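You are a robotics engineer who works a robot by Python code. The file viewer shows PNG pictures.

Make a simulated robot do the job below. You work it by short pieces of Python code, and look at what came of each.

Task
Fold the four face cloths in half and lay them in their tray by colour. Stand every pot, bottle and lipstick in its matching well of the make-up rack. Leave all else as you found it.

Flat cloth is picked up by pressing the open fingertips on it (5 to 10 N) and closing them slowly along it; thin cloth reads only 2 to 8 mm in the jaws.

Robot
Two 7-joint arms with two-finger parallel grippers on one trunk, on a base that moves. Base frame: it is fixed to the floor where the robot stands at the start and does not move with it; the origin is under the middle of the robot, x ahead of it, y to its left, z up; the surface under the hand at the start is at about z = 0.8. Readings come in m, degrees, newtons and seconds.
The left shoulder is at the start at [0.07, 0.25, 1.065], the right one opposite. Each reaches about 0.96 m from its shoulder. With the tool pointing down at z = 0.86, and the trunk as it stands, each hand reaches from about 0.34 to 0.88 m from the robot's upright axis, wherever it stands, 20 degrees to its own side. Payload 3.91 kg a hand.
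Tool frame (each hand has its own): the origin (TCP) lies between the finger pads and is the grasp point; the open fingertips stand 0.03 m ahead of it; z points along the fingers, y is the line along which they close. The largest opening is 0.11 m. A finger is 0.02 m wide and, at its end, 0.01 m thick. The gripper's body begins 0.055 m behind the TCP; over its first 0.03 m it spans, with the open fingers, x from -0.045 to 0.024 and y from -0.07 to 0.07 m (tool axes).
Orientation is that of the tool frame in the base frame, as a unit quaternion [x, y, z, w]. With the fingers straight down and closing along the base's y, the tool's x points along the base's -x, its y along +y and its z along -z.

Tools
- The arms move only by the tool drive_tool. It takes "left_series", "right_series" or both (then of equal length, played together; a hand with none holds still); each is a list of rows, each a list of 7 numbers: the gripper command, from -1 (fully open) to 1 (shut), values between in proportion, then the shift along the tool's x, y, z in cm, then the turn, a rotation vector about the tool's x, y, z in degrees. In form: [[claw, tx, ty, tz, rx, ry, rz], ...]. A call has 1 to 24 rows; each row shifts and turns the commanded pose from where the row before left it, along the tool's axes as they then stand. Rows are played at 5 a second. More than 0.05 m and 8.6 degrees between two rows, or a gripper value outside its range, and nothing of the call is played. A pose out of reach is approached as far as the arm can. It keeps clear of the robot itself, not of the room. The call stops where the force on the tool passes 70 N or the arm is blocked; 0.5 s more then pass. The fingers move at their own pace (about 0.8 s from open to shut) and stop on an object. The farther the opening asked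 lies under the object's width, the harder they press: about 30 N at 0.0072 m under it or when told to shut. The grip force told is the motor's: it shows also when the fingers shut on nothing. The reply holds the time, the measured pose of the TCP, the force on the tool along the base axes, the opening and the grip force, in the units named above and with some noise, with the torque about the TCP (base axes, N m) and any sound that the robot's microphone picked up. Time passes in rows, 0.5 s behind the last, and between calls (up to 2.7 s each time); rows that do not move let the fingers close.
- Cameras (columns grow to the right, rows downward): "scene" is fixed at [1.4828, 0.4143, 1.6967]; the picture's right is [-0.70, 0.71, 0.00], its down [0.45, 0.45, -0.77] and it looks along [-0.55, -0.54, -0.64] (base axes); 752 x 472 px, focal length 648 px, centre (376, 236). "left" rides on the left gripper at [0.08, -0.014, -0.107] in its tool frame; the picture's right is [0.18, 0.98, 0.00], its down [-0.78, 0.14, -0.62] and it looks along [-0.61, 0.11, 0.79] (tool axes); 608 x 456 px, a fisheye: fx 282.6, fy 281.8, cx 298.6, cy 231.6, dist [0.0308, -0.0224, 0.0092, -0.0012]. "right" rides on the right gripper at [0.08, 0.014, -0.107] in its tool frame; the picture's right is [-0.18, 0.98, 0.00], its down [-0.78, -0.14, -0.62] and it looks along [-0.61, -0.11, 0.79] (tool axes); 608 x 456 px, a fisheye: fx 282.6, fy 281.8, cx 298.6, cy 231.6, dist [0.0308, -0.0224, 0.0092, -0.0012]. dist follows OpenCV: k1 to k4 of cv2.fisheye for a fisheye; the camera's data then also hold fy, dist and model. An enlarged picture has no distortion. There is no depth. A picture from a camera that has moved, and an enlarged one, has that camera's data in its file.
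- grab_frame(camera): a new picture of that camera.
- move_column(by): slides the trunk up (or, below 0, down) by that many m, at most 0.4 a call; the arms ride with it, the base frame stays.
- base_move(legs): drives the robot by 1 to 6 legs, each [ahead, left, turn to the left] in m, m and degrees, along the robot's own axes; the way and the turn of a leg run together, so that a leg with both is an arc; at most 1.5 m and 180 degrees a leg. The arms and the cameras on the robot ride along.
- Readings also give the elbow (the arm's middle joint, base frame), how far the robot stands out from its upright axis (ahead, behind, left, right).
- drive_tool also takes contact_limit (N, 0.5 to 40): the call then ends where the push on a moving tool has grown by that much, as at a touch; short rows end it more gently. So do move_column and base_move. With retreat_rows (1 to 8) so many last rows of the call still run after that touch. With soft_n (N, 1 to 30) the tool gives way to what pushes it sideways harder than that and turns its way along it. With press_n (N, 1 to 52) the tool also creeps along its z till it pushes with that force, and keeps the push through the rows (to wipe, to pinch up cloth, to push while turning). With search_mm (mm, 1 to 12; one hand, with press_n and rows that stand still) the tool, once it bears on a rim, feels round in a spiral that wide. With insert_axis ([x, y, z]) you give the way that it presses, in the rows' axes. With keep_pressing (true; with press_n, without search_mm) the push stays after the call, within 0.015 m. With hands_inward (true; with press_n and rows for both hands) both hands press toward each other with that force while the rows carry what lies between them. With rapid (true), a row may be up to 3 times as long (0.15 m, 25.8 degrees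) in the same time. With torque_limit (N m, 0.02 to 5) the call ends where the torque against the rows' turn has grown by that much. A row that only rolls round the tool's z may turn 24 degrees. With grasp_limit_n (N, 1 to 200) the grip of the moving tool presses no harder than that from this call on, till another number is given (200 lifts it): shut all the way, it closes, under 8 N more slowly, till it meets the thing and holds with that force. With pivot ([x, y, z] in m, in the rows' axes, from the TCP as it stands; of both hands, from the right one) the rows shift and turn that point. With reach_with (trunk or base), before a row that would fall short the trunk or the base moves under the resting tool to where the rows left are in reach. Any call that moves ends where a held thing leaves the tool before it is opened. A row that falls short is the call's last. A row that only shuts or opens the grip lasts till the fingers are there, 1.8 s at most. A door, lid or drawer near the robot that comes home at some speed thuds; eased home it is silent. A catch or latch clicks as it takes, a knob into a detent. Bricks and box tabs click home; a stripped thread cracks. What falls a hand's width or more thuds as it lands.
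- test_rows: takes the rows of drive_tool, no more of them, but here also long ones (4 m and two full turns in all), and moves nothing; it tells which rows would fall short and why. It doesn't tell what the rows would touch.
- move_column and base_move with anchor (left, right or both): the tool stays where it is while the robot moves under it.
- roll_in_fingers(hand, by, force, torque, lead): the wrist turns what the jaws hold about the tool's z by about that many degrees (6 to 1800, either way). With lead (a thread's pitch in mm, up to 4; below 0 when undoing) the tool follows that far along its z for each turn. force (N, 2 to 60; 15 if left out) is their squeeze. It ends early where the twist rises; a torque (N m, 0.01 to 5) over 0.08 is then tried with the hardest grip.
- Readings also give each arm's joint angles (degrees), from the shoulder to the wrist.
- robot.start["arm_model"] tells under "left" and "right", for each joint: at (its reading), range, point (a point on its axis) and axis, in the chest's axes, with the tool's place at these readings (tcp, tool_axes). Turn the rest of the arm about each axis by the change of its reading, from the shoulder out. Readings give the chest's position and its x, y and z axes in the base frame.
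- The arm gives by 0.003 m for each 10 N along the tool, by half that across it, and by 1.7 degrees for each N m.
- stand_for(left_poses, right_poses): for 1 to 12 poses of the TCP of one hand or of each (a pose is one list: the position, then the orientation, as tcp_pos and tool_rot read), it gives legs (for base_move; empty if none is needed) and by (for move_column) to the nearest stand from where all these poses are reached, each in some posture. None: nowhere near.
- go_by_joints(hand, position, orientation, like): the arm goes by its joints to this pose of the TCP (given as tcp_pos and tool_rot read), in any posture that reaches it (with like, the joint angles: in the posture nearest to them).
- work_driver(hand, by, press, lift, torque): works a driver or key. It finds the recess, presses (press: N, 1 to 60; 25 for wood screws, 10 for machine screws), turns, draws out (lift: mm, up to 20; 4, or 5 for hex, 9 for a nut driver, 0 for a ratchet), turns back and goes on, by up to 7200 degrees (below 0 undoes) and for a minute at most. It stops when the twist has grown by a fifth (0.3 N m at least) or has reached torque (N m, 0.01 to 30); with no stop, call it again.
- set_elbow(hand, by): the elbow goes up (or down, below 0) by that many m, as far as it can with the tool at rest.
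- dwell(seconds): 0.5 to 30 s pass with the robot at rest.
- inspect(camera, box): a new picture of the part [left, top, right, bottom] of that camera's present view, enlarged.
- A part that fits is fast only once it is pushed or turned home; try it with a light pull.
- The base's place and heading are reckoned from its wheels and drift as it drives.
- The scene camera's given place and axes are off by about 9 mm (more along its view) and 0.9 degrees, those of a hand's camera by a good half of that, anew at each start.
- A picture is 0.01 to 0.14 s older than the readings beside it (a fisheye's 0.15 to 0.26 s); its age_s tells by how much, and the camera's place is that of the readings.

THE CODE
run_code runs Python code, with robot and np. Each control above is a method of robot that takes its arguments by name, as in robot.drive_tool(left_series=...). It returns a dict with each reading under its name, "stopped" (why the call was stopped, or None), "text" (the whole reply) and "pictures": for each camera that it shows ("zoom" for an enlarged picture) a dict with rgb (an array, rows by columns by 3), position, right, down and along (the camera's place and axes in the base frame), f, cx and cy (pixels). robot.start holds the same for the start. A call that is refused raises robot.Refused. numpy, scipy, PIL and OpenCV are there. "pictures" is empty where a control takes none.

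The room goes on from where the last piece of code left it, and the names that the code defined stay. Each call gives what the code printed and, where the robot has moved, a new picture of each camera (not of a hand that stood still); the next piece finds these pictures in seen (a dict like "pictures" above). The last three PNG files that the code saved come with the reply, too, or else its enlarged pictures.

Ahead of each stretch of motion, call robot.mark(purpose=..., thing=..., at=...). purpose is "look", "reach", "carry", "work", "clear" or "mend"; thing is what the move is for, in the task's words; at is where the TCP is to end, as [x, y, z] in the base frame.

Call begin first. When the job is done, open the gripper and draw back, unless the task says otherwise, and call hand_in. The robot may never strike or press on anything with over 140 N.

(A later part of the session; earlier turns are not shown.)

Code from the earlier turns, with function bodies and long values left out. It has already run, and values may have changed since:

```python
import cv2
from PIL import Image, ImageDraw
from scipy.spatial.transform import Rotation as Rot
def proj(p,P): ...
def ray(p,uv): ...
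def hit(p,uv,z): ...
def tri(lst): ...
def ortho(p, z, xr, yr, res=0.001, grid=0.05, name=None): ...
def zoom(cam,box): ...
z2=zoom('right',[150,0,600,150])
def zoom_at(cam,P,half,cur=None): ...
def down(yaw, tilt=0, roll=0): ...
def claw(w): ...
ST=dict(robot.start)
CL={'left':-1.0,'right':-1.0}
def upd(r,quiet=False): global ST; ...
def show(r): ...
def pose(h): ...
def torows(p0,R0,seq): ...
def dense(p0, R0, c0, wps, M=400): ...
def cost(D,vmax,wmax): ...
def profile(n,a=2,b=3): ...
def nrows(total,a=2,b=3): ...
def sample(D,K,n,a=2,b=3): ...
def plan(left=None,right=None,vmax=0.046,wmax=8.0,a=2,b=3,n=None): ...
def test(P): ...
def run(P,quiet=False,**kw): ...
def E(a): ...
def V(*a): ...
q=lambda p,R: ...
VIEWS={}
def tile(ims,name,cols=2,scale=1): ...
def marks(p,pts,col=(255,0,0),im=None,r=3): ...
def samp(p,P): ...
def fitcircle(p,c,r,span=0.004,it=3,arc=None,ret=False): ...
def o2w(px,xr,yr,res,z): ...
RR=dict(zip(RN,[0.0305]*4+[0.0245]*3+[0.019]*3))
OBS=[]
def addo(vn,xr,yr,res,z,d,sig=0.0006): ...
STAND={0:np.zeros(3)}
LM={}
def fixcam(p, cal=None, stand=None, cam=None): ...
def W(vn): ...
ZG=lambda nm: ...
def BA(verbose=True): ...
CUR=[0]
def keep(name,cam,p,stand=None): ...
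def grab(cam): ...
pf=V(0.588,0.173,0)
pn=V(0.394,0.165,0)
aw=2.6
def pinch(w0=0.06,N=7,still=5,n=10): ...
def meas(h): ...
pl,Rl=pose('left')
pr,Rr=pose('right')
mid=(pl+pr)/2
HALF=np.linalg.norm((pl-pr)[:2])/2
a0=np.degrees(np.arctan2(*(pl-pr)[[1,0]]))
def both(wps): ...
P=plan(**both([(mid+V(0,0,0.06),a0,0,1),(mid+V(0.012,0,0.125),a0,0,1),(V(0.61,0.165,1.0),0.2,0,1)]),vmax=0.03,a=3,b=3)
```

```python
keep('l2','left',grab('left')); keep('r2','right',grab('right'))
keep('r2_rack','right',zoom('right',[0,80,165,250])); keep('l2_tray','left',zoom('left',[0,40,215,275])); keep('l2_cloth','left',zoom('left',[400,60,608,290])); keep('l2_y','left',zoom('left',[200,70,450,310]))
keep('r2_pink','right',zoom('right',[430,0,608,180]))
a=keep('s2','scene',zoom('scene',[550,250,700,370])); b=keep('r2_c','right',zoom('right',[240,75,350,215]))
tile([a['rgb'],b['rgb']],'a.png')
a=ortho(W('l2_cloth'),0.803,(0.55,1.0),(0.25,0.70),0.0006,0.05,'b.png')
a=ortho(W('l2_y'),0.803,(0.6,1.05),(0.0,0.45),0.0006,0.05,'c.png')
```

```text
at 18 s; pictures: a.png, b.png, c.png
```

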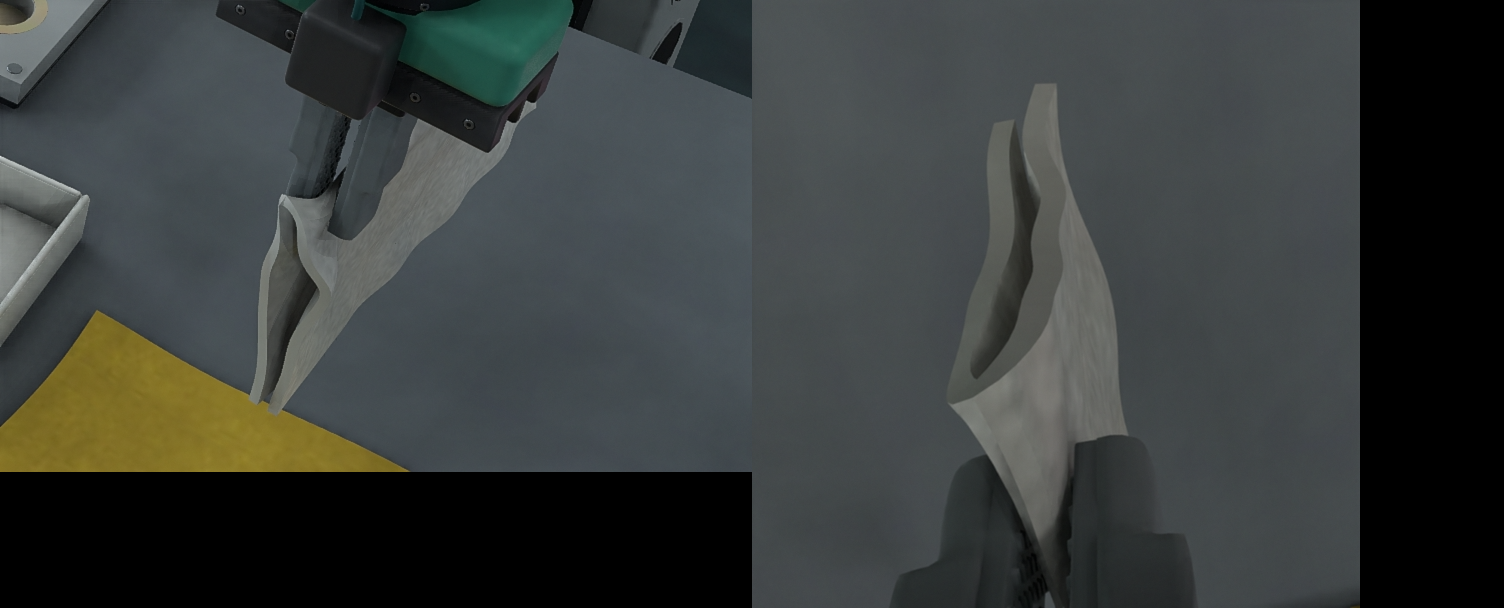

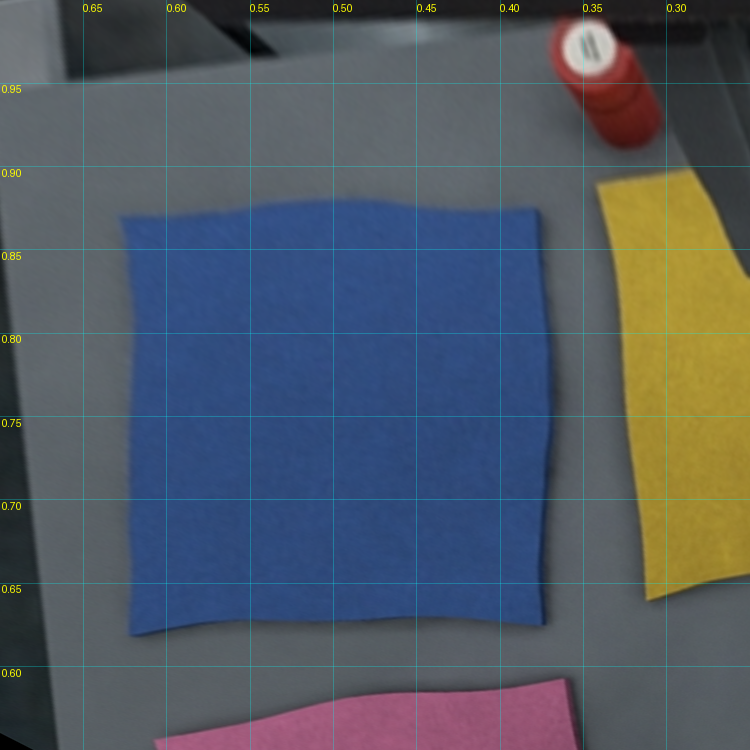

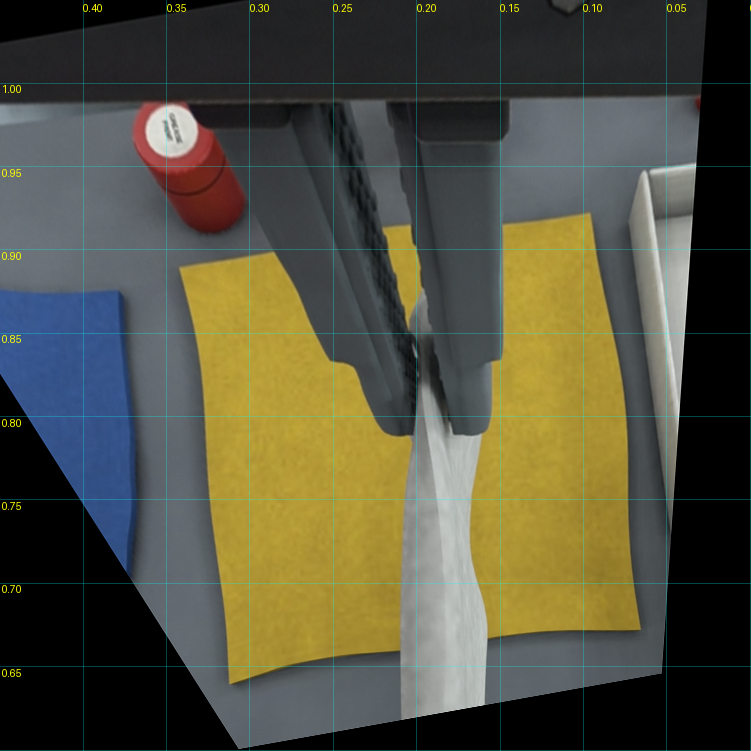

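```python
p=W('s2')
for uv in [(256,402),(274,413),(284,196),(345,238)]:
    d=ray(p,uv); print(uv,[np.round(p['position']+d*(x-p['position'][0])/d[0],4) for x in (0.72,0.735)],np.round(p['position']+d*(0.167-p['position'][1])/d[1],4))
# tray frame
TH=np.degrees(np.arctan2(*(LM['Ly_FL']+LM['Ly_NL']+LM['Ly_FR']+LM['Ly_NR']-LM['Lp_FL']-LM['Lp_NL']-LM['Lp_FR']-LM['Lp_NR'])[[1,0]]))+90
U=E(TH); Vv=E(TH+90); print(TH)
def uv2(u,v,z=0): return u*U+v*Vv+V(0,0,z)
def touv(P): return V(P[:3]@U,P[:3]@Vv,P[2])
cp=sum(LM['Lp_'+k] for k in ('FL','FR','NL','NR'))/4; cb=sum(LM['Lb_'+k] for k in ('FL','FR','NL','NR'))/4; cy=sum(LM['Ly_'+k] for k in ('FL','FR','NL','NR'))/4
COMP=dict(pink=cp,white=(cp+cb)/2,blue=cb,yellow=cy)
for k,c in COMP.items(): print(k,np.round(c,4),np.round(touv(c),4))
print(touv(LM['T_FL']),touv(LM['T_NL']))
for uv in [(432,212),(108,330)]: print('leg',touv(hit(fixcam(z2,cam='right'),uv,0.0)))
s=fixcam(grab('scene'))
im=s['rgb'].copy()
im=marks(s,[V(x,y,z) for x in (0.13,) for y in (-0.17,0,0.17) for z in (0.8,0.9,1.0,1.1,1.2)],im=im)
Image.fromarray(cv2.resize(im[0:330,450:752],None,fx=3,fy=3)).save('a.png')
```

```text
(256, 402) [array([0.72  , 0.1647, 0.8569]), array([0.735 , 0.1697, 0.8736])] [0.7268 0.167  0.8645]
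(274, 413) [array([0.72  , 0.1732, 0.8568]), array([0.735 , 0.1781, 0.8735])] [0.7007 0.167  0.8353]
(284, 196) [array([0.72  , 0.152 , 0.9706]), array([0.735 , 0.1573, 0.985 ])] [0.7628 0.167  1.0116]
(345, 238) [array([0.72  , 0.1795, 0.9663]), array([0.735 , 0.1842, 0.9808])] [0.6801 0.167  0.9278]
7.790363771548982
pink [ 0.7891 -0.0316  0.8017] [ 0.7776 -0.1382  0.8017]
white [ 0.8116 -0.1959  0.8017] [ 0.7776 -0.3041  0.8017]
blue [ 0.8341 -0.3603  0.8017] [ 0.7776 -0.47    0.8017]
yellow [ 0.8566 -0.5248  0.8017] [ 0.7776 -0.6361  0.8017]
[ 0.92197125 -0.05682585  0.82580543] [ 0.63211163 -0.05534688  0.8257737 ]
leg [0.36837872 0.56119207 0.        ]
leg [ 0.35101439 -0.75425724  0.        ]
at 18 s; pictures: a.png
```

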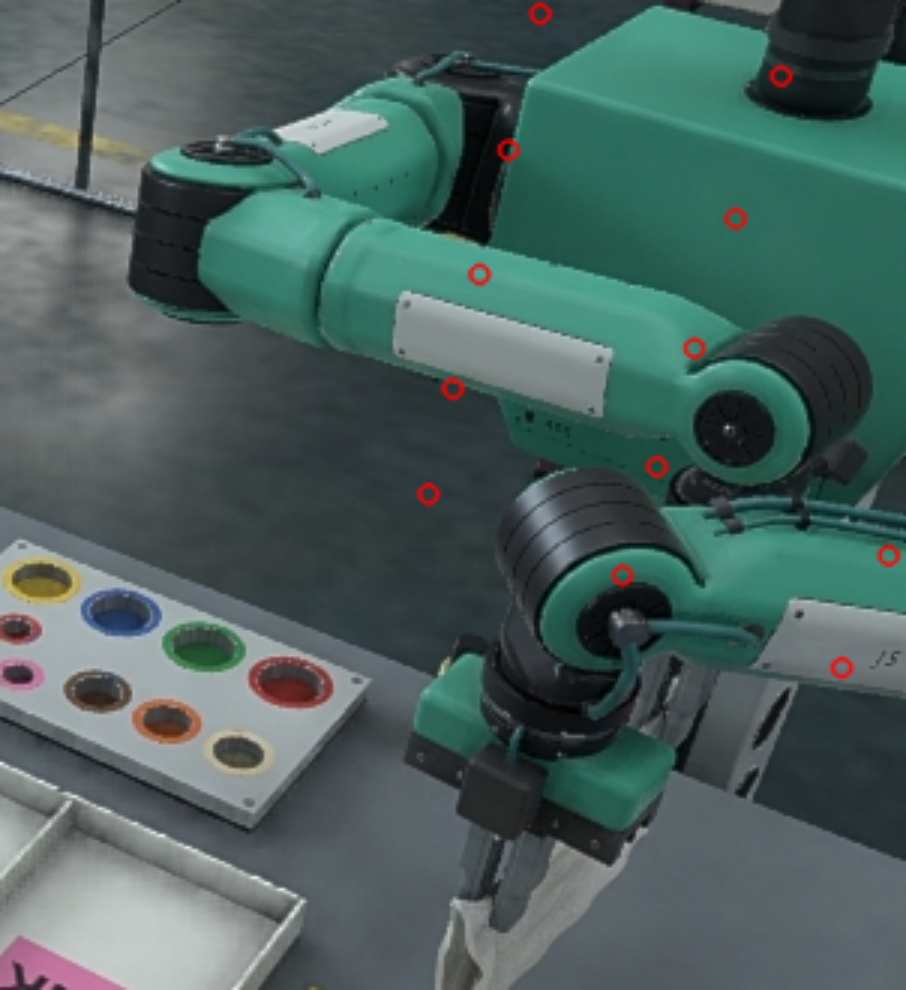

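```python
def to_odo(P,s=None):
    s=STAND[CUR[0]] if s is None else s
    return Rot.from_euler('z',-s[2]).apply(np.asarray(P,float)-V(s[0],s[1],0))
def to_room(P,s=None):
    s=STAND[CUR[0]] if s is None else s
    return Rot.from_euler('z',s[2]).apply(np.asarray(P,float))+V(s[0],s[1],0)
def yaw_odo(a): return a-np.degrees(STAND[CUR[0]][2])
def leg_to(Proom,head):
    x,y,h=ST['robot x, y, heading']; T=to_odo(Proom); th=np.radians(yaw_odo(head)-h)
    d=Rot.from_euler('z',-h,degrees=True).apply(V(T[0]-x,T[1]-y,0))[:2]
    if abs(th)>1e-4: d=np.linalg.solve(np.array([[np.sin(th),-(1-np.cos(th))],[1-np.cos(th),np.sin(th)]])/th,d)
    return [float(d[0]),float(d[1]),float(np.degrees(th))]
def drive(u,v,head=None,**kw):
    leg=leg_to(uv2(u,v),TH if head is None else head); print('leg',np.round(leg,3),'aim',np.round(to_odo(uv2(u,v)),4))
    r=upd(robot.base_move(legs=[leg],**kw)); n=max(STAND)+1; STAND[n]=STAND[CUR[0]].copy(); CUR[0]=n
    return r
robot.mark(purpose='carry',thing='white face cloth',at=list(uv2(0.7776+HALF,-0.204,0.996)))
r=drive(0.168,-0.37)
```

```text
leg [ 0.192 -0.357  7.59 ] aim [ 0.2166 -0.3438  0.    ]
t 21.2 stopped None base [0.2163, -0.3334, 7.4] chest [0.2232, -0.3339, 1.0652]
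  left [0.8999, -0.081, 0.9958] [-0.065, 0.998, 0.0, -0.001] F [0.3, -0.1, 0.0] open 0.0083 grip 13.2 elbow [0.5978, 0.1277, 1.1151] q [97.7, 26.3, -83.9, 70.7, 93.4, -101.1, 45.4]
  right [0.706, -0.1085, 0.9968] [-0.065, 0.998, 0.0, 0.0] F [0.5, 0.3, 0.3] open 0.0062 grip 5.3 elbow [0.6996, -0.4761, 1.1454] q [101.3, -4.1, -84.7, 80.5, -79.8, 96.1, -94.5]
at 21 s; pictures: scene, right, left
```

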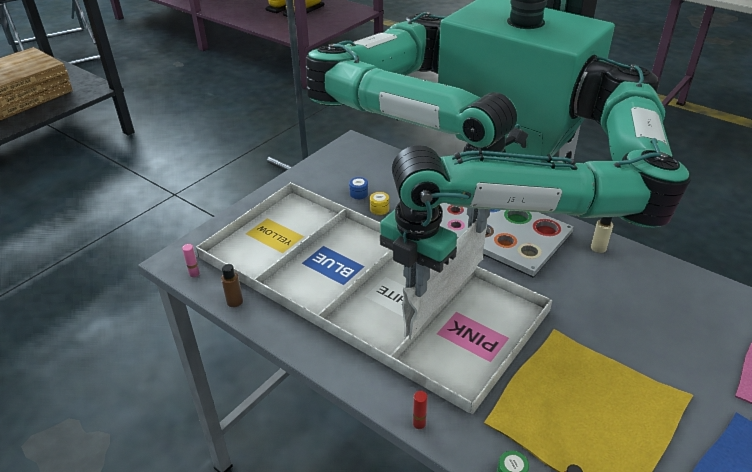

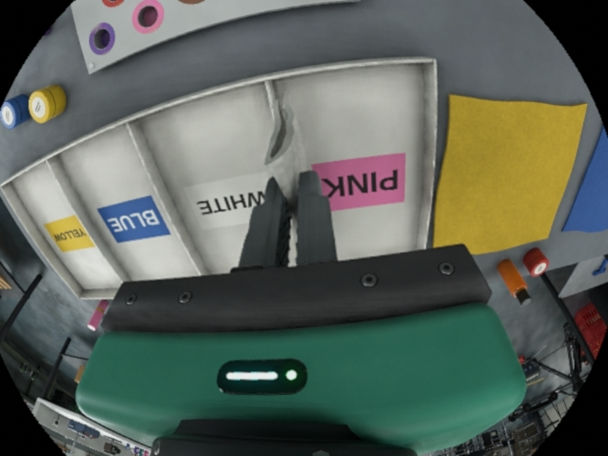

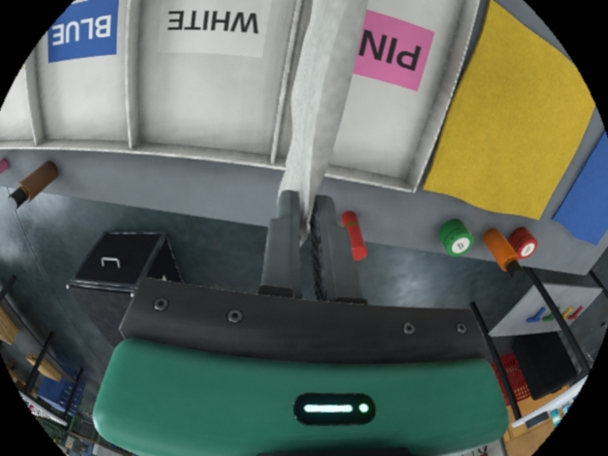

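```python
def patch(p,c,half,res):
    n=int(round(half/res)); g=np.arange(-n,n+1)*res
    X,Y=np.meshgrid(c[0]-g,c[1]-g,indexing='ij')
    return samp(p,np.stack([X,Y,np.full_like(X,c[2])],-1))
REF={}
for n in LM:
    if n[0]=='L': REF[n]='s_tray2' if n[1]=='p' else 's_tray1'
    if n.startswith('w_'): REF[n]='l0_rack'
def refpoint(n):
    o=[o for o in OBS if o[0]==REF[n] and o[1]==n][0]; p=W(REF[n]); return p,hit(p,o[2],LM[n][2])
def match(vn,n,search=0.02,res=0.0005,thr=0.8):
    p=W(vn); pr,c0=refpoint(n); half=RR[n[2:]]+0.004 if n.startswith('w_') else 0.011
    T=patch(pr,c0,half,res); I=patch(p,LM[n],half+search,res)
    k=int(round(search/res)); core=I[k:-k,k:-k]
    if np.isnan(core).mean()>0.05 or np.isnan(T).any(): return None
    I=np.where(np.isnan(I),np.nanmean(I,axis=(0,1)),I).astype(np.float32); T=T.astype(np.float32)
    mask=None
    if n.startswith('w_'):
        m=T.shape[0]//2; yy,xx=np.mgrid[-m:m+1,-m:m+1]*res; rr=np.hypot(xx,yy); mask=((rr>RR[n[2:]]-0.005)&(rr<half)).astype(np.float32)
    Rr=cv2.matchTemplate(I,T,cv2.TM_CCOEFF_NORMED,mask=mask); Rr=np.nan_to_num(Rr,nan=-1,posinf=-1)
    i,j=np.unravel_index(Rr.argmax(),Rr.shape); s=Rr[i,j]
    if s<thr or min(i,j)==0 or max(i,j)>=Rr.shape[0]-1: return None
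    di=0.5*(Rr[i-1,j]-Rr[i+1,j])/(Rr[i-1,j]-2*s+Rr[i+1,j]); dj=0.5*(Rr[i,j-1]-Rr[i,j+1])/(Rr[i,j-1]-2*s+Rr[i,j+1])
    c=LM[n]-V((i+di-k)*res,(j+dj-k)*res,0)
    if n.startswith('w_'):
        c2,r,good=fitcircle(p,c,RR[n[2:]],0.002)
        if good<0.6 or abs(r-RR[n[2:]])>0.001: return None
        c=c2
    return c,float(s)
def observe(vns,search=0.02,names=None,thr=0.85,verbose=True):
    for vn in vns:
        p=W(vn); out=[]
        OBS[:]=[o for o in OBS if not(o[0]==vn and isinstance(o[1],str) and o[1] in REF)]
        for n in (names or REF):
            d=LM[n]-p['position']
            if d@p['along']<0.05 or np.hypot(*d[:2])>2.2*abs(d[2]): continue
            m=match(vn,n,search,thr=thr if n[0]=='L' else 0.6)
            if m:
                c,s=m; uv=proj(p,c); sc=max(np.linalg.norm(proj(p,c+e)-uv) for e in (V(0.001,0,0),V(0,0.001,0)))
                OBS.append((vn,n,uv,max(0.35,0.35*sc))); out.append((n,np.round((c-LM[n])[:2]*1000,1).tolist(),round(s,2)))
        if verbose: print(vn,out)
keep('l3','left',grab('left')); keep('r3','right',grab('right'))
keep('r3_rack','right',zoom('right',[70,0,330,80])); keep('r3_a','right',zoom('right',[35,185,185,260])); keep('r3_p','right',zoom('right',[300,135,420,220]))
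keep('l3_a','left',zoom('left',[35,0,135,75])); keep('l3_p','left',zoom('left',[345,0,445,100]))
keep('r3_pots','right',zoom('right',[0,75,80,140])); keep('l3_far','left',zoom('left',[330,195,550,285])); keep('l3_farR','left',zoom('left',[0,140,80,215]))
observe(['r1_rack','l1_tray','r2_rack','l2_tray'],0.008)
observe(['r3_rack','r3_a','r3_p','l3_a','l3_p'],0.02)
BA()
```

```text
r1_rack [('w_green', [1.6, 0.4], 0.99), ('w_blue', [1.7, 0.6], 0.98), ('w_orange', [1.8, 0.4], 0.67), ('w_brown', [1.6, 0.4], 0.96)]
l1_tray [('Lp_FR', [4.7, -3.5], 0.98), ('Lp_NR', [3.9, -3.6], 0.96), ('Lp_NL', [3.5, -2.0], 0.92)]
r2_rack [('w_red', [1.2, 0.1], 0.98), ('w_green', [1.4, 0.2], 0.98), ('w_blue', [1.5, 0.2], 0.97), ('w_yellow', [1.5, 0.5], 0.92), ('w_cream', [1.3, -0.2], 0.95), ('w_orange', [1.3, 0.1], 0.98), ('w_brown', [1.4, 0.0], 0.98), ('w_redl', [1.5, 0.3], 0.97)]
l2_tray [('Lb_FR', [-0.3, -2.2], 0.98), ('Lb_NR', [-0.2, -2.0], 0.97), ('Lp_FL', [-0.7, -0.9], 0.95), ('Lp_FR', [-0.3, -0.7], 0.98), ('Lp_NR', [-0.1, -0.7], 0.98), ('Lp_NL', [-0.0, -0.3], 0.97)]
r3_rack [('w_orange', [2.8, -3.8], 0.99), ('w_brown', [2.6, -3.8], 0.99), ('w_pinkl', [2.4, -3.9], 0.99), ('w_purplel', [2.3, -4.0], 0.99), ('w_redl', [2.4, -3.7], 0.99), ('Lb_FL', [3.0, -5.4], 0.97), ('Lb_FR', [2.3, -5.4], 0.97), ('Lb_NR', [2.4, -5.1], 0.98), ('Lb_NL', [2.9, -5.3], 0.98), ('Ly_FR', [2.0, -5.4], 0.97), ('Ly_NR', [1.9, -5.2], 0.98)]
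r3_a [('Lb_FL', [3.8, -4.7], 0.98), ('Lb_FR', [3.1, -5.5], 0.99), ('Lb_NR', [2.6, -5.2], 0.99), ('Lb_NL', [3.1, -4.8], 0.99), ('Ly_FR', [2.9, -5.4], 0.99), ('Ly_NR', [2.0, -5.4], 0.99)]
r3_p [('Lp_FL', [5.0, -3.2], 0.96), ('Lp_NL', [4.4, -3.0], 0.97)]
l3_a [('Lb_FL', [0.8, -5.8], 0.98), ('Lb_FR', [0.4, -7.0], 0.99), ('Lb_NR', [-0.2, -6.9], 0.99), ('Lb_NL', [0.2, -5.8], 0.98)]
l3_p [('Lp_FL', [1.8, -5.4], 0.95), ('Lp_NL', [1.9, -5.1], 0.94)]
scene [ 9.1 -3.1  8. ] [ 0.45 -0.54  0.79]
left [-5.  -6.7 -2.4] [ 0.01 -0.04  0.57]
right [2.4 5.4 2. ] [-0.06 -0.61 -0.65]
{'rack': np.float64(0.8186), 'label': np.float64(0.803), 'cloth': np.float64(0.8041), 'rim': np.float64(0.8268)} {1: [-0.0025, 0.0016, 0.2242]}
rms 0.36901440926554013 []
at 24 s; pictures: 072_zoom.png, 073_zoom.png, 074_zoom.png
```

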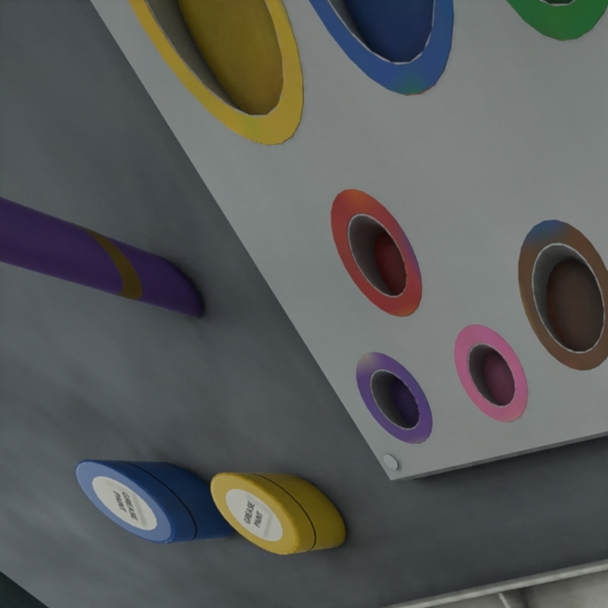

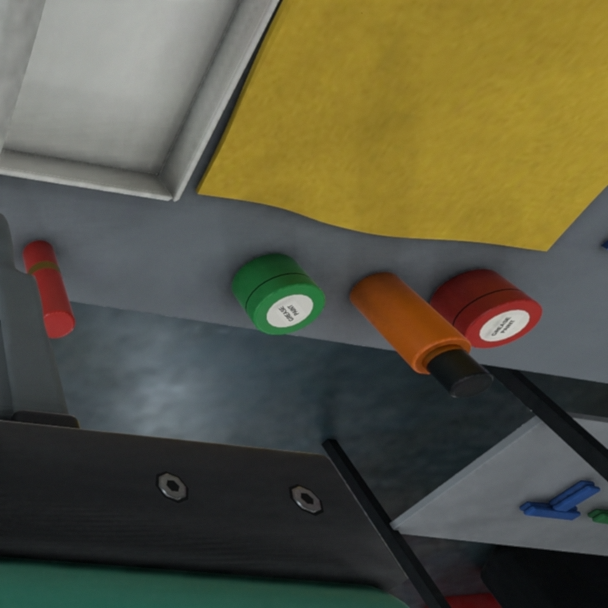

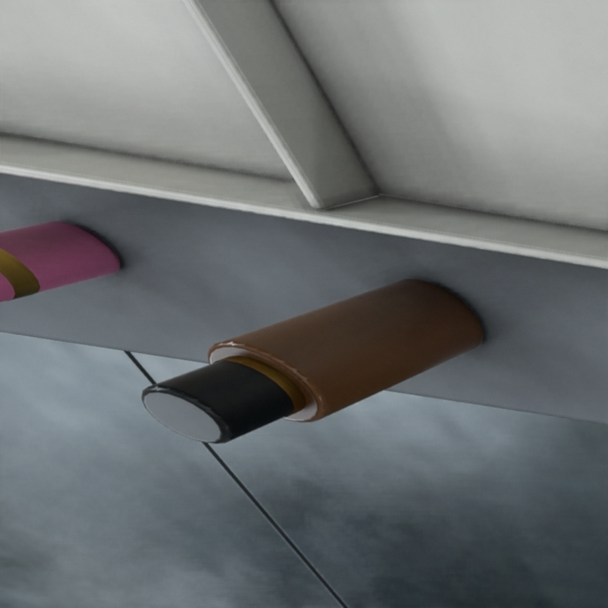

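```python
def comps():
    global TH,U,Vv
    cp,cb,cy=[sum(LM['L%s_'%c+k] for k in ('FL','FR','NL','NR'))/4 for c in 'pby']
    TH=np.degrees(np.arctan2(*(cy-cp)[[1,0]]))+90; U=E(TH); Vv=E(TH+90)
    COMP.update(pink=cp,white=(cp+cb)/2,blue=cb,yellow=cy)
comps(); print(TH,{k:np.round(touv(c),4) for k,c in COMP.items()})
def laywp(name,pts,du=0.0):
    c=COMP[name]; a=yaw_odo(TH); out=[]
    for dv,z,ro,cl in pts:
        tip=to_odo(V(c[0],c[1],z)+dv*Vv+du*U); out.append((tip-0.03*down(a,0,ro).apply([0,0,1]),a,ro,cl))
    return out
LAY=[(0.095,0.925,0,1),(0.068,0.897,5,1),(0.020,0.857,20,1),(-0.030,0.821,35,1)]
wp=laywp('white',LAY)
P=plan(**both(wp),vmax=0.016,wmax=4,a=1,b=2); test(P)
print(wp[-1], down(0,0,35).apply([0,0,1]))
```

```text
7.728649597435847 {'pink': array([ 0.7777, -0.1375,  0.8031]), 'white': array([ 0.7776, -0.3031,  0.803 ]), 'blue': array([ 0.7776, -0.4686,  0.803 ]), 'yellow': array([ 0.7777, -0.6344,  0.8031])}
16 rows: every row is in reach
(array([ 0.81925766, -0.24735431,  0.84557456]), np.float64(7.504432510487996), 35, 1) [ 0.          0.57357644 -0.81915204]
at 24 s; pictures: scene
```

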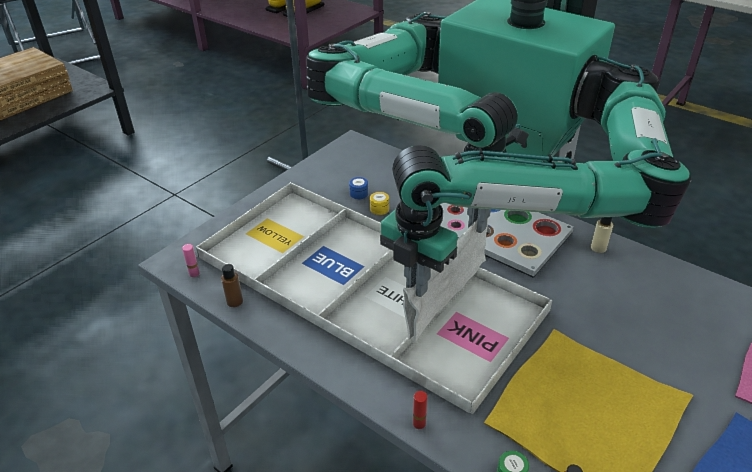

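```python
robot.mark(purpose='carry',thing='white face cloth',at=list(wp[-1][0]+HALF*U))
r=run(P)
a=zoom('scene',[310,220,500,370]); Image.fromarray(a['rgb']).save('a.png')
```

```text
t 28.0 stopped None base [0.2162, -0.3333, 7.4] chest [0.2227, -0.3365, 1.0633]
  left [0.9186, -0.2342, 0.8457] [-0.062, 0.951, 0.301, -0.018] F [-1.2, -0.9, 0.0] open 0.0083 grip 13.1 elbow [0.6551, -0.0945, 1.0616] q [90.1, -6.8, -102.5, 46.4, 77.1, -108.8, 51.0]
  right [0.7191, -0.2583, 0.8459] [-0.062, 0.952, 0.3, -0.018] F [1.3, -0.7, -0.6] open 0.0063 grip 5.9 elbow [0.6773, -0.7333, 0.9804] q [75.8, 33.1, -82.5, 112.1, -93.4, 60.0, -104.4]
  >> left joints allow a turn about the tool's z of: [220.0, -120.0] | right joints allow a turn about the tool's z of: [280.0, -60.0]
at 28 s; pictures: scene, right, left, a.png
```

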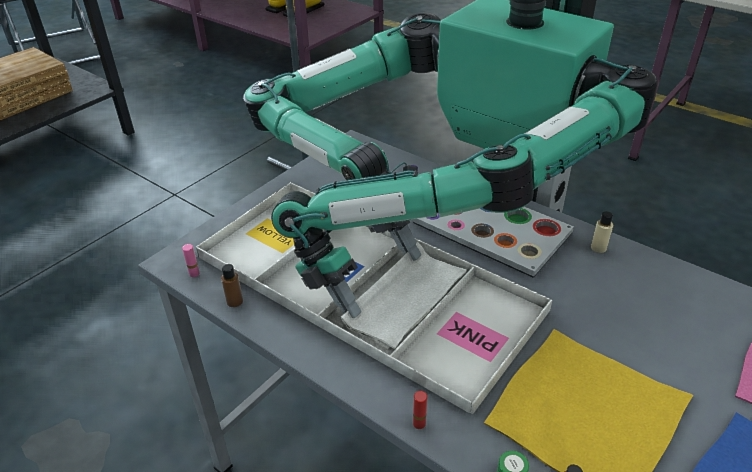

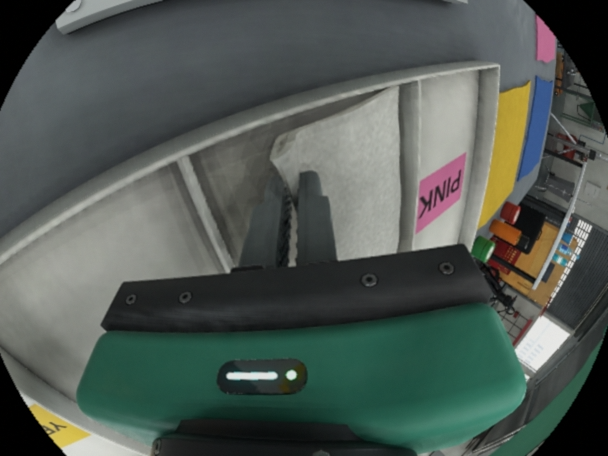

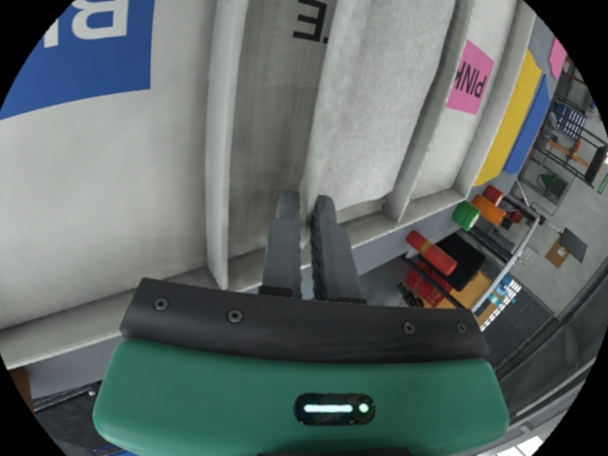

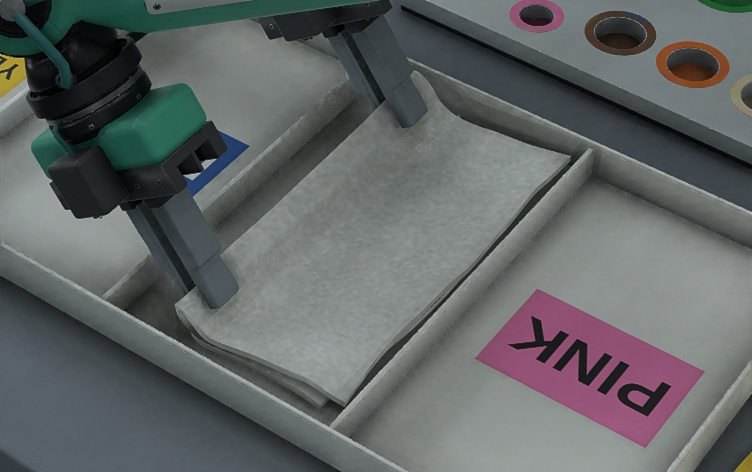

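```python
a=keep('s4','scene',zoom('scene',[340,290,430,360])); b=keep('l4','left',zoom('left',[300,110,450,250])); c=keep('r4','right',zoom('right',[260,60,440,200]))
tile([a['rgb'],b['rgb'],c['rgb']],'a.png')
def orthoT(p,z,ur,vr,res,name,grid=0.02):
    us=np.arange(ur[1],ur[0],-res); vs=np.arange(vr[1],vr[0],-res); A,B=np.meshgrid(us,vs,indexing='ij')
    im=np.nan_to_num(samp(p,A[...,None]*U+B[...,None]*Vv+V(0,0,z))).clip(0,255).astype(np.uint8)
    I=Image.fromarray(im); D=ImageDraw.Draw(I,'RGBA')
    if grid:
        for x in np.arange(np.ceil(ur[0]/grid)*grid,ur[1],grid):
            r=(ur[1]-x)/res; D.line([(0,r),(I.width,r)],fill=(0,255,255,50)); D.text((2,r),'%.2f'%x,fill=(255,255,0,255))
        for y in np.arange(np.ceil(vr[0]/grid)*grid,vr[1],grid):
            c=(vr[1]-y)/res; D.line([(c,0),(c,I.height)],fill=(0,255,255,50)); D.text((c,2),'%.2f'%y,fill=(255,255,0,255))
    if name: I.save(name)
    return np.array(I)
keep('s4b','scene',zoom('scene',[310,220,500,370]))
orthoT(W('s4b'),0.813,(0.6,0.95),(-0.42,-0.18),0.0004,'b.png');
```

```text
at 28 s; pictures: a.png, b.png
```

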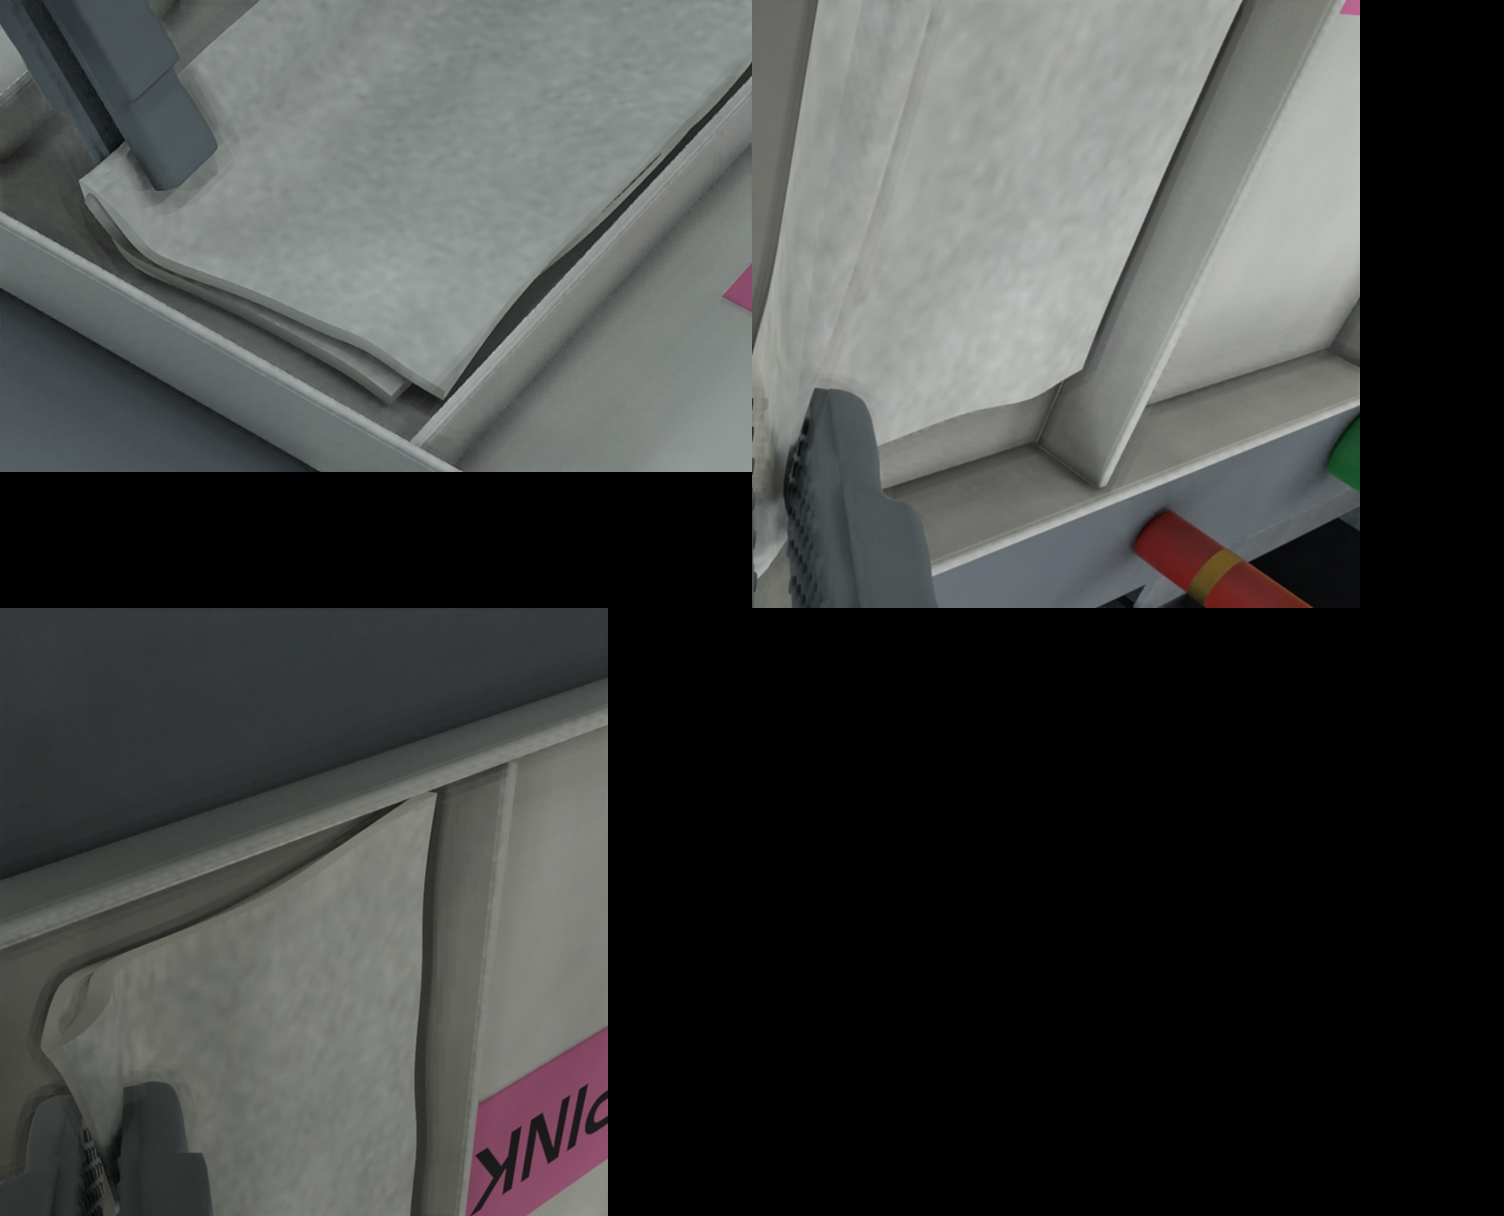

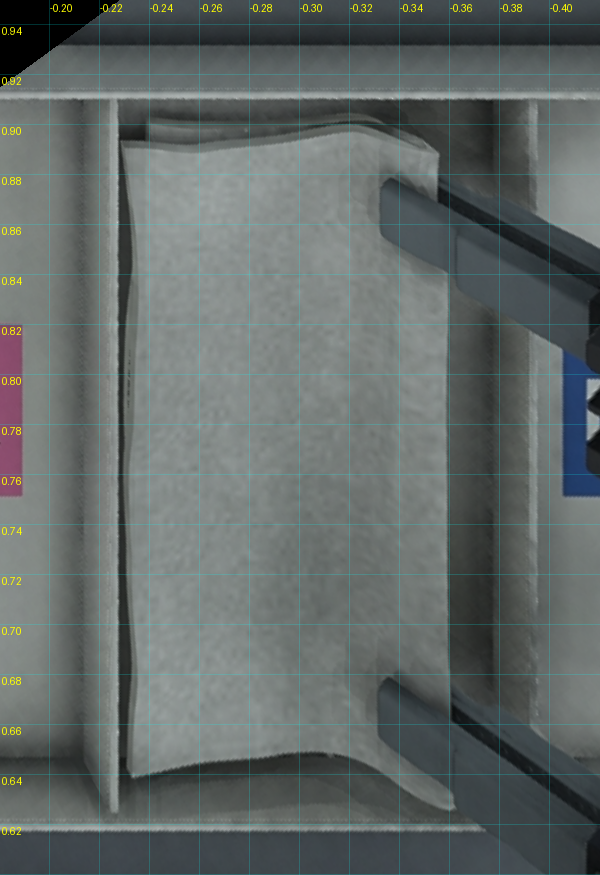

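```python
def seq_both(wps):
    B=both(wps); return {h+'_series':torows(*pose(h),B[h]) for h in B}
def join(*Ps): return {k:sum([list(P[k]) for P in Ps],[]) for k in Ps[0]}
class at_pose:
    # plan from an assumed pose
    def __init__(s,**kw): s.kw=kw
    def __enter__(s):
        s.old={k:ST[k] for k in ('left_tcp_pos','left_tool_rot','right_tcp_pos','right_tool_rot')}; s.cl=dict(CL)
        for h,(p,R,c) in s.kw.items(): ST[h+'_tcp_pos']=np.array(p); ST[h+'_tool_rot']=R.as_quat(); CL[h]=c
    def __exit__(s,*a): ST.update(s.old); CL.update(s.cl)
def rel(ahead,left,z):
    x,y,h=ST['robot x, y, heading']; return V(x,y,z)+ahead*E(h)+left*E(h+90)
def release(name,first,endmid,endyaw,w=0.06):
    co=claw(0.022)
    wp=laywp(name,first+[(-0.038,0.821,35,claw(0.012)),(-0.038,0.822,35,co),(-0.041,0.827,35,co)])
    P1=seq_both(wp); B=both(wp[-1:])
    w2=laywp(name,[(-0.053,0.846,33,co),(-0.058,0.885,24,None)])+[(endmid,endyaw,0,claw(w))]
    with at_pose(left=B['left'][0],right=B['right'][0]): P2=plan(**both(w2),vmax=0.04,wmax=7,a=3,b=2)
    return join(P1,P2)
em=rel(0.50,0.15,0.965)
P=release('white',[(-0.034,0.821,35,1),(-0.038,0.821,35,1)],em,ST['robot x, y, heading'][2]); test(P)
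robot.mark(purpose='clear',thing='white face cloth',at=list(em+HALF*U))
r=run(P)
keep('s5','scene',zoom('scene',[310,220,500,370])); Image.fromarray(VIEWS['s5']['rgb']).save('a.png')
orthoT(W('s5'),0.813,(0.6,0.95),(-0.42,-0.18),0.0004,'b.png');
```

```text
15 rows: every row is in reach
t 32.3 stopped None base [0.2162, -0.3333, 7.5] chest [0.2223, -0.3342, 1.0643]
  left [0.7901, -0.1074, 0.9651] [-0.065, 0.998, 0.0, -0.002] F [-0.7, -0.4, -0.6] open 0.0593 grip 0.0 elbow [0.5594, 0.1791, 1.0885] q [93.5, 35.5, -80.9, 97.2, 94.3, -100.6, 62.5]
  right [0.5968, -0.136, 0.9642] [-0.065, 0.998, 0.0, -0.002] F [-0.3, -0.2, -0.4] open 0.0594 grip 0.1 elbow [0.703, -0.4894, 1.1447] q [101.0, -2.2, -85.9, 100.3, -78.6, 91.4, -77.1]
  >> left joints allow a turn about the tool's z of: [230.0, -110.0] | right joints allow a turn about the tool's z of: [280.0, -90.0]
at 32 s; pictures: scene, right, left, a.png, b.png
```

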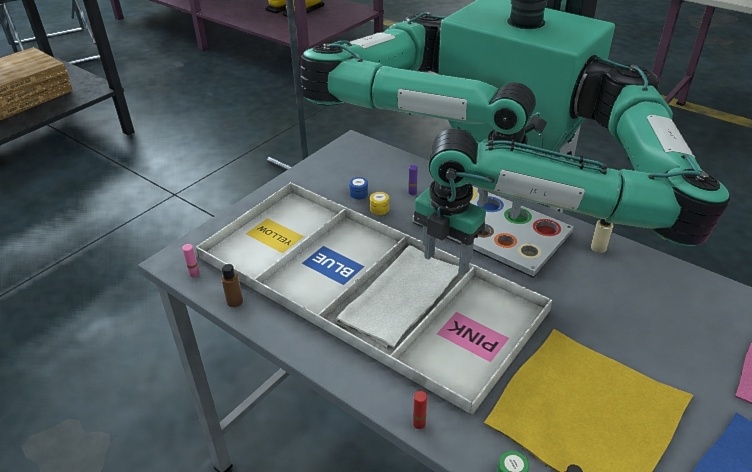

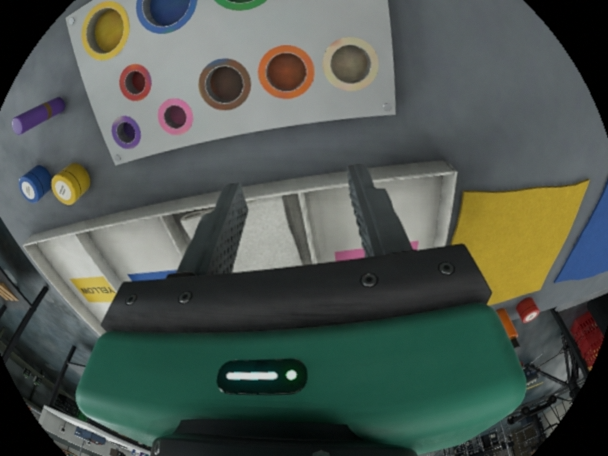

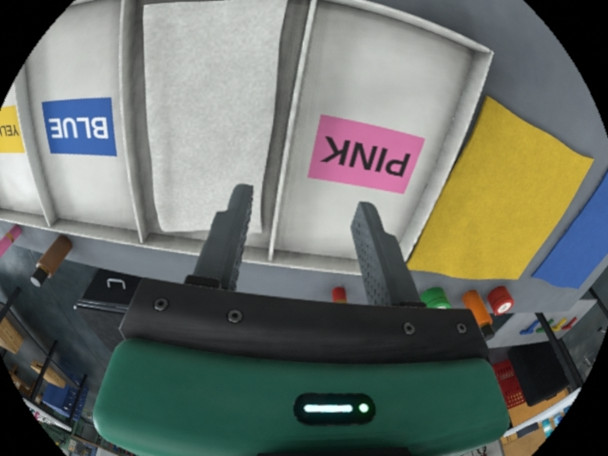

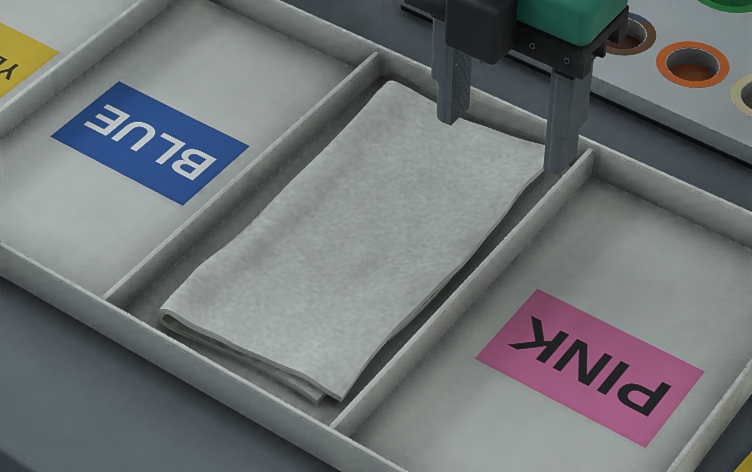

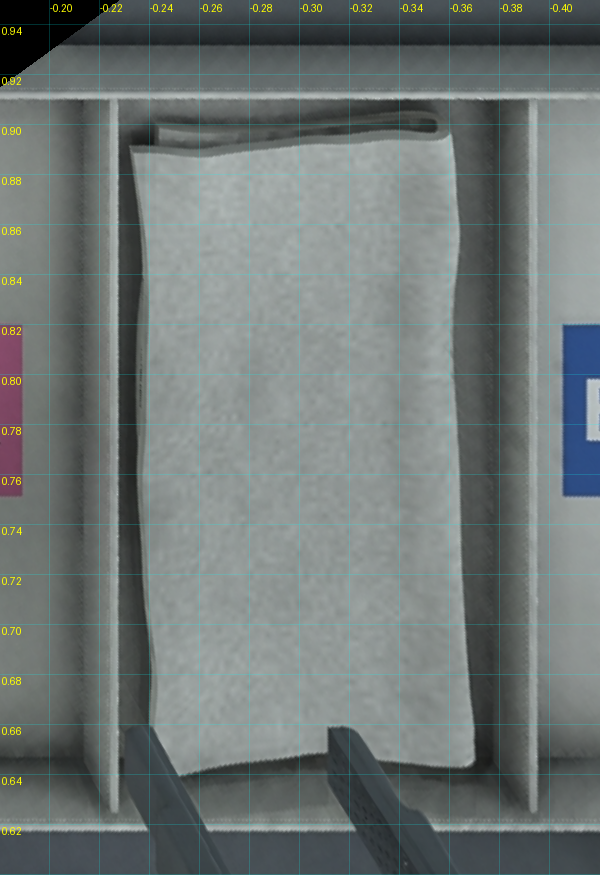

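```python
keep('r5_rack','right',zoom('right',[60,0,250,170])); keep('r5_rack2','right',zoom('right',[190,0,400,120])); keep('r5_things','right',zoom('right',[5,85,100,215]))
keep('l5_b','left',zoom('left',[0,85,130,170])); keep('l5_p','left',zoom('left',[295,100,440,205])); keep('l5_far','left',zoom('left',[0,215,90,295]))
keep('l5','left',grab('left')); keep('r5','right',grab('right'))
observe(['r5_rack','r5_rack2','l5_b','l5_p'],0.006,verbose=False); BA()
cpk=V(0.450,0.4665,0); print(touv(cpk))
robot.mark(purpose='reach',thing='pink face cloth',at=list(cpk+0.097*U+V(0,0,0.834)))
r=drive(touv(cpk)[0]-0.495,touv(cpk)[1]-0.15)
```

```text
scene [ 9.7 -2.9  8.7] [ 0.45 -0.56  0.78]
left [-5.1 -6.7 -2.5] [-0.02 -0.02  0.54]
right [2.4 5.4 2.1] [-0.03 -0.6  -0.65]
{'rack': np.float64(0.8185), 'label': np.float64(0.803), 'cloth': np.float64(0.8041), 'rim': np.float64(0.8269)} {1: [-0.0031, 0.0023, 0.2216]}
rms 0.3582966193603723 []
[0.50864794 0.40174559 0.        ]
leg [-0.154  0.608  0.007] aim [-0.0163  0.249   0.    ]
t 36.2 stopped None base [-0.0096, 0.2453, 7.0] chest [-0.0052, 0.2486, 1.065]
  left [0.5625, 0.4753, 0.9652] [-0.063, 0.998, 0.0, -0.002] F [0.0, -0.2, -0.3] open 0.0593 grip 0.1 elbow [0.3354, 0.7591, 1.0895] q [93.5, 35.6, -80.9, 97.3, 94.3, -100.6, 62.5]
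  right [0.3692, 0.4471, 0.9632] [-0.064, 0.998, 0.0, 0.0] F [0.7, -0.5, -0.5] open 0.0594 grip 0.1 elbow [0.4756, 0.0915, 1.1445] q [101.0, -2.2, -85.9, 100.4, -78.6, 91.5, -77.1]
at 36 s; pictures: scene, right, left, 091_zoom.png, 092_zoom.png, 093_zoom.png
```

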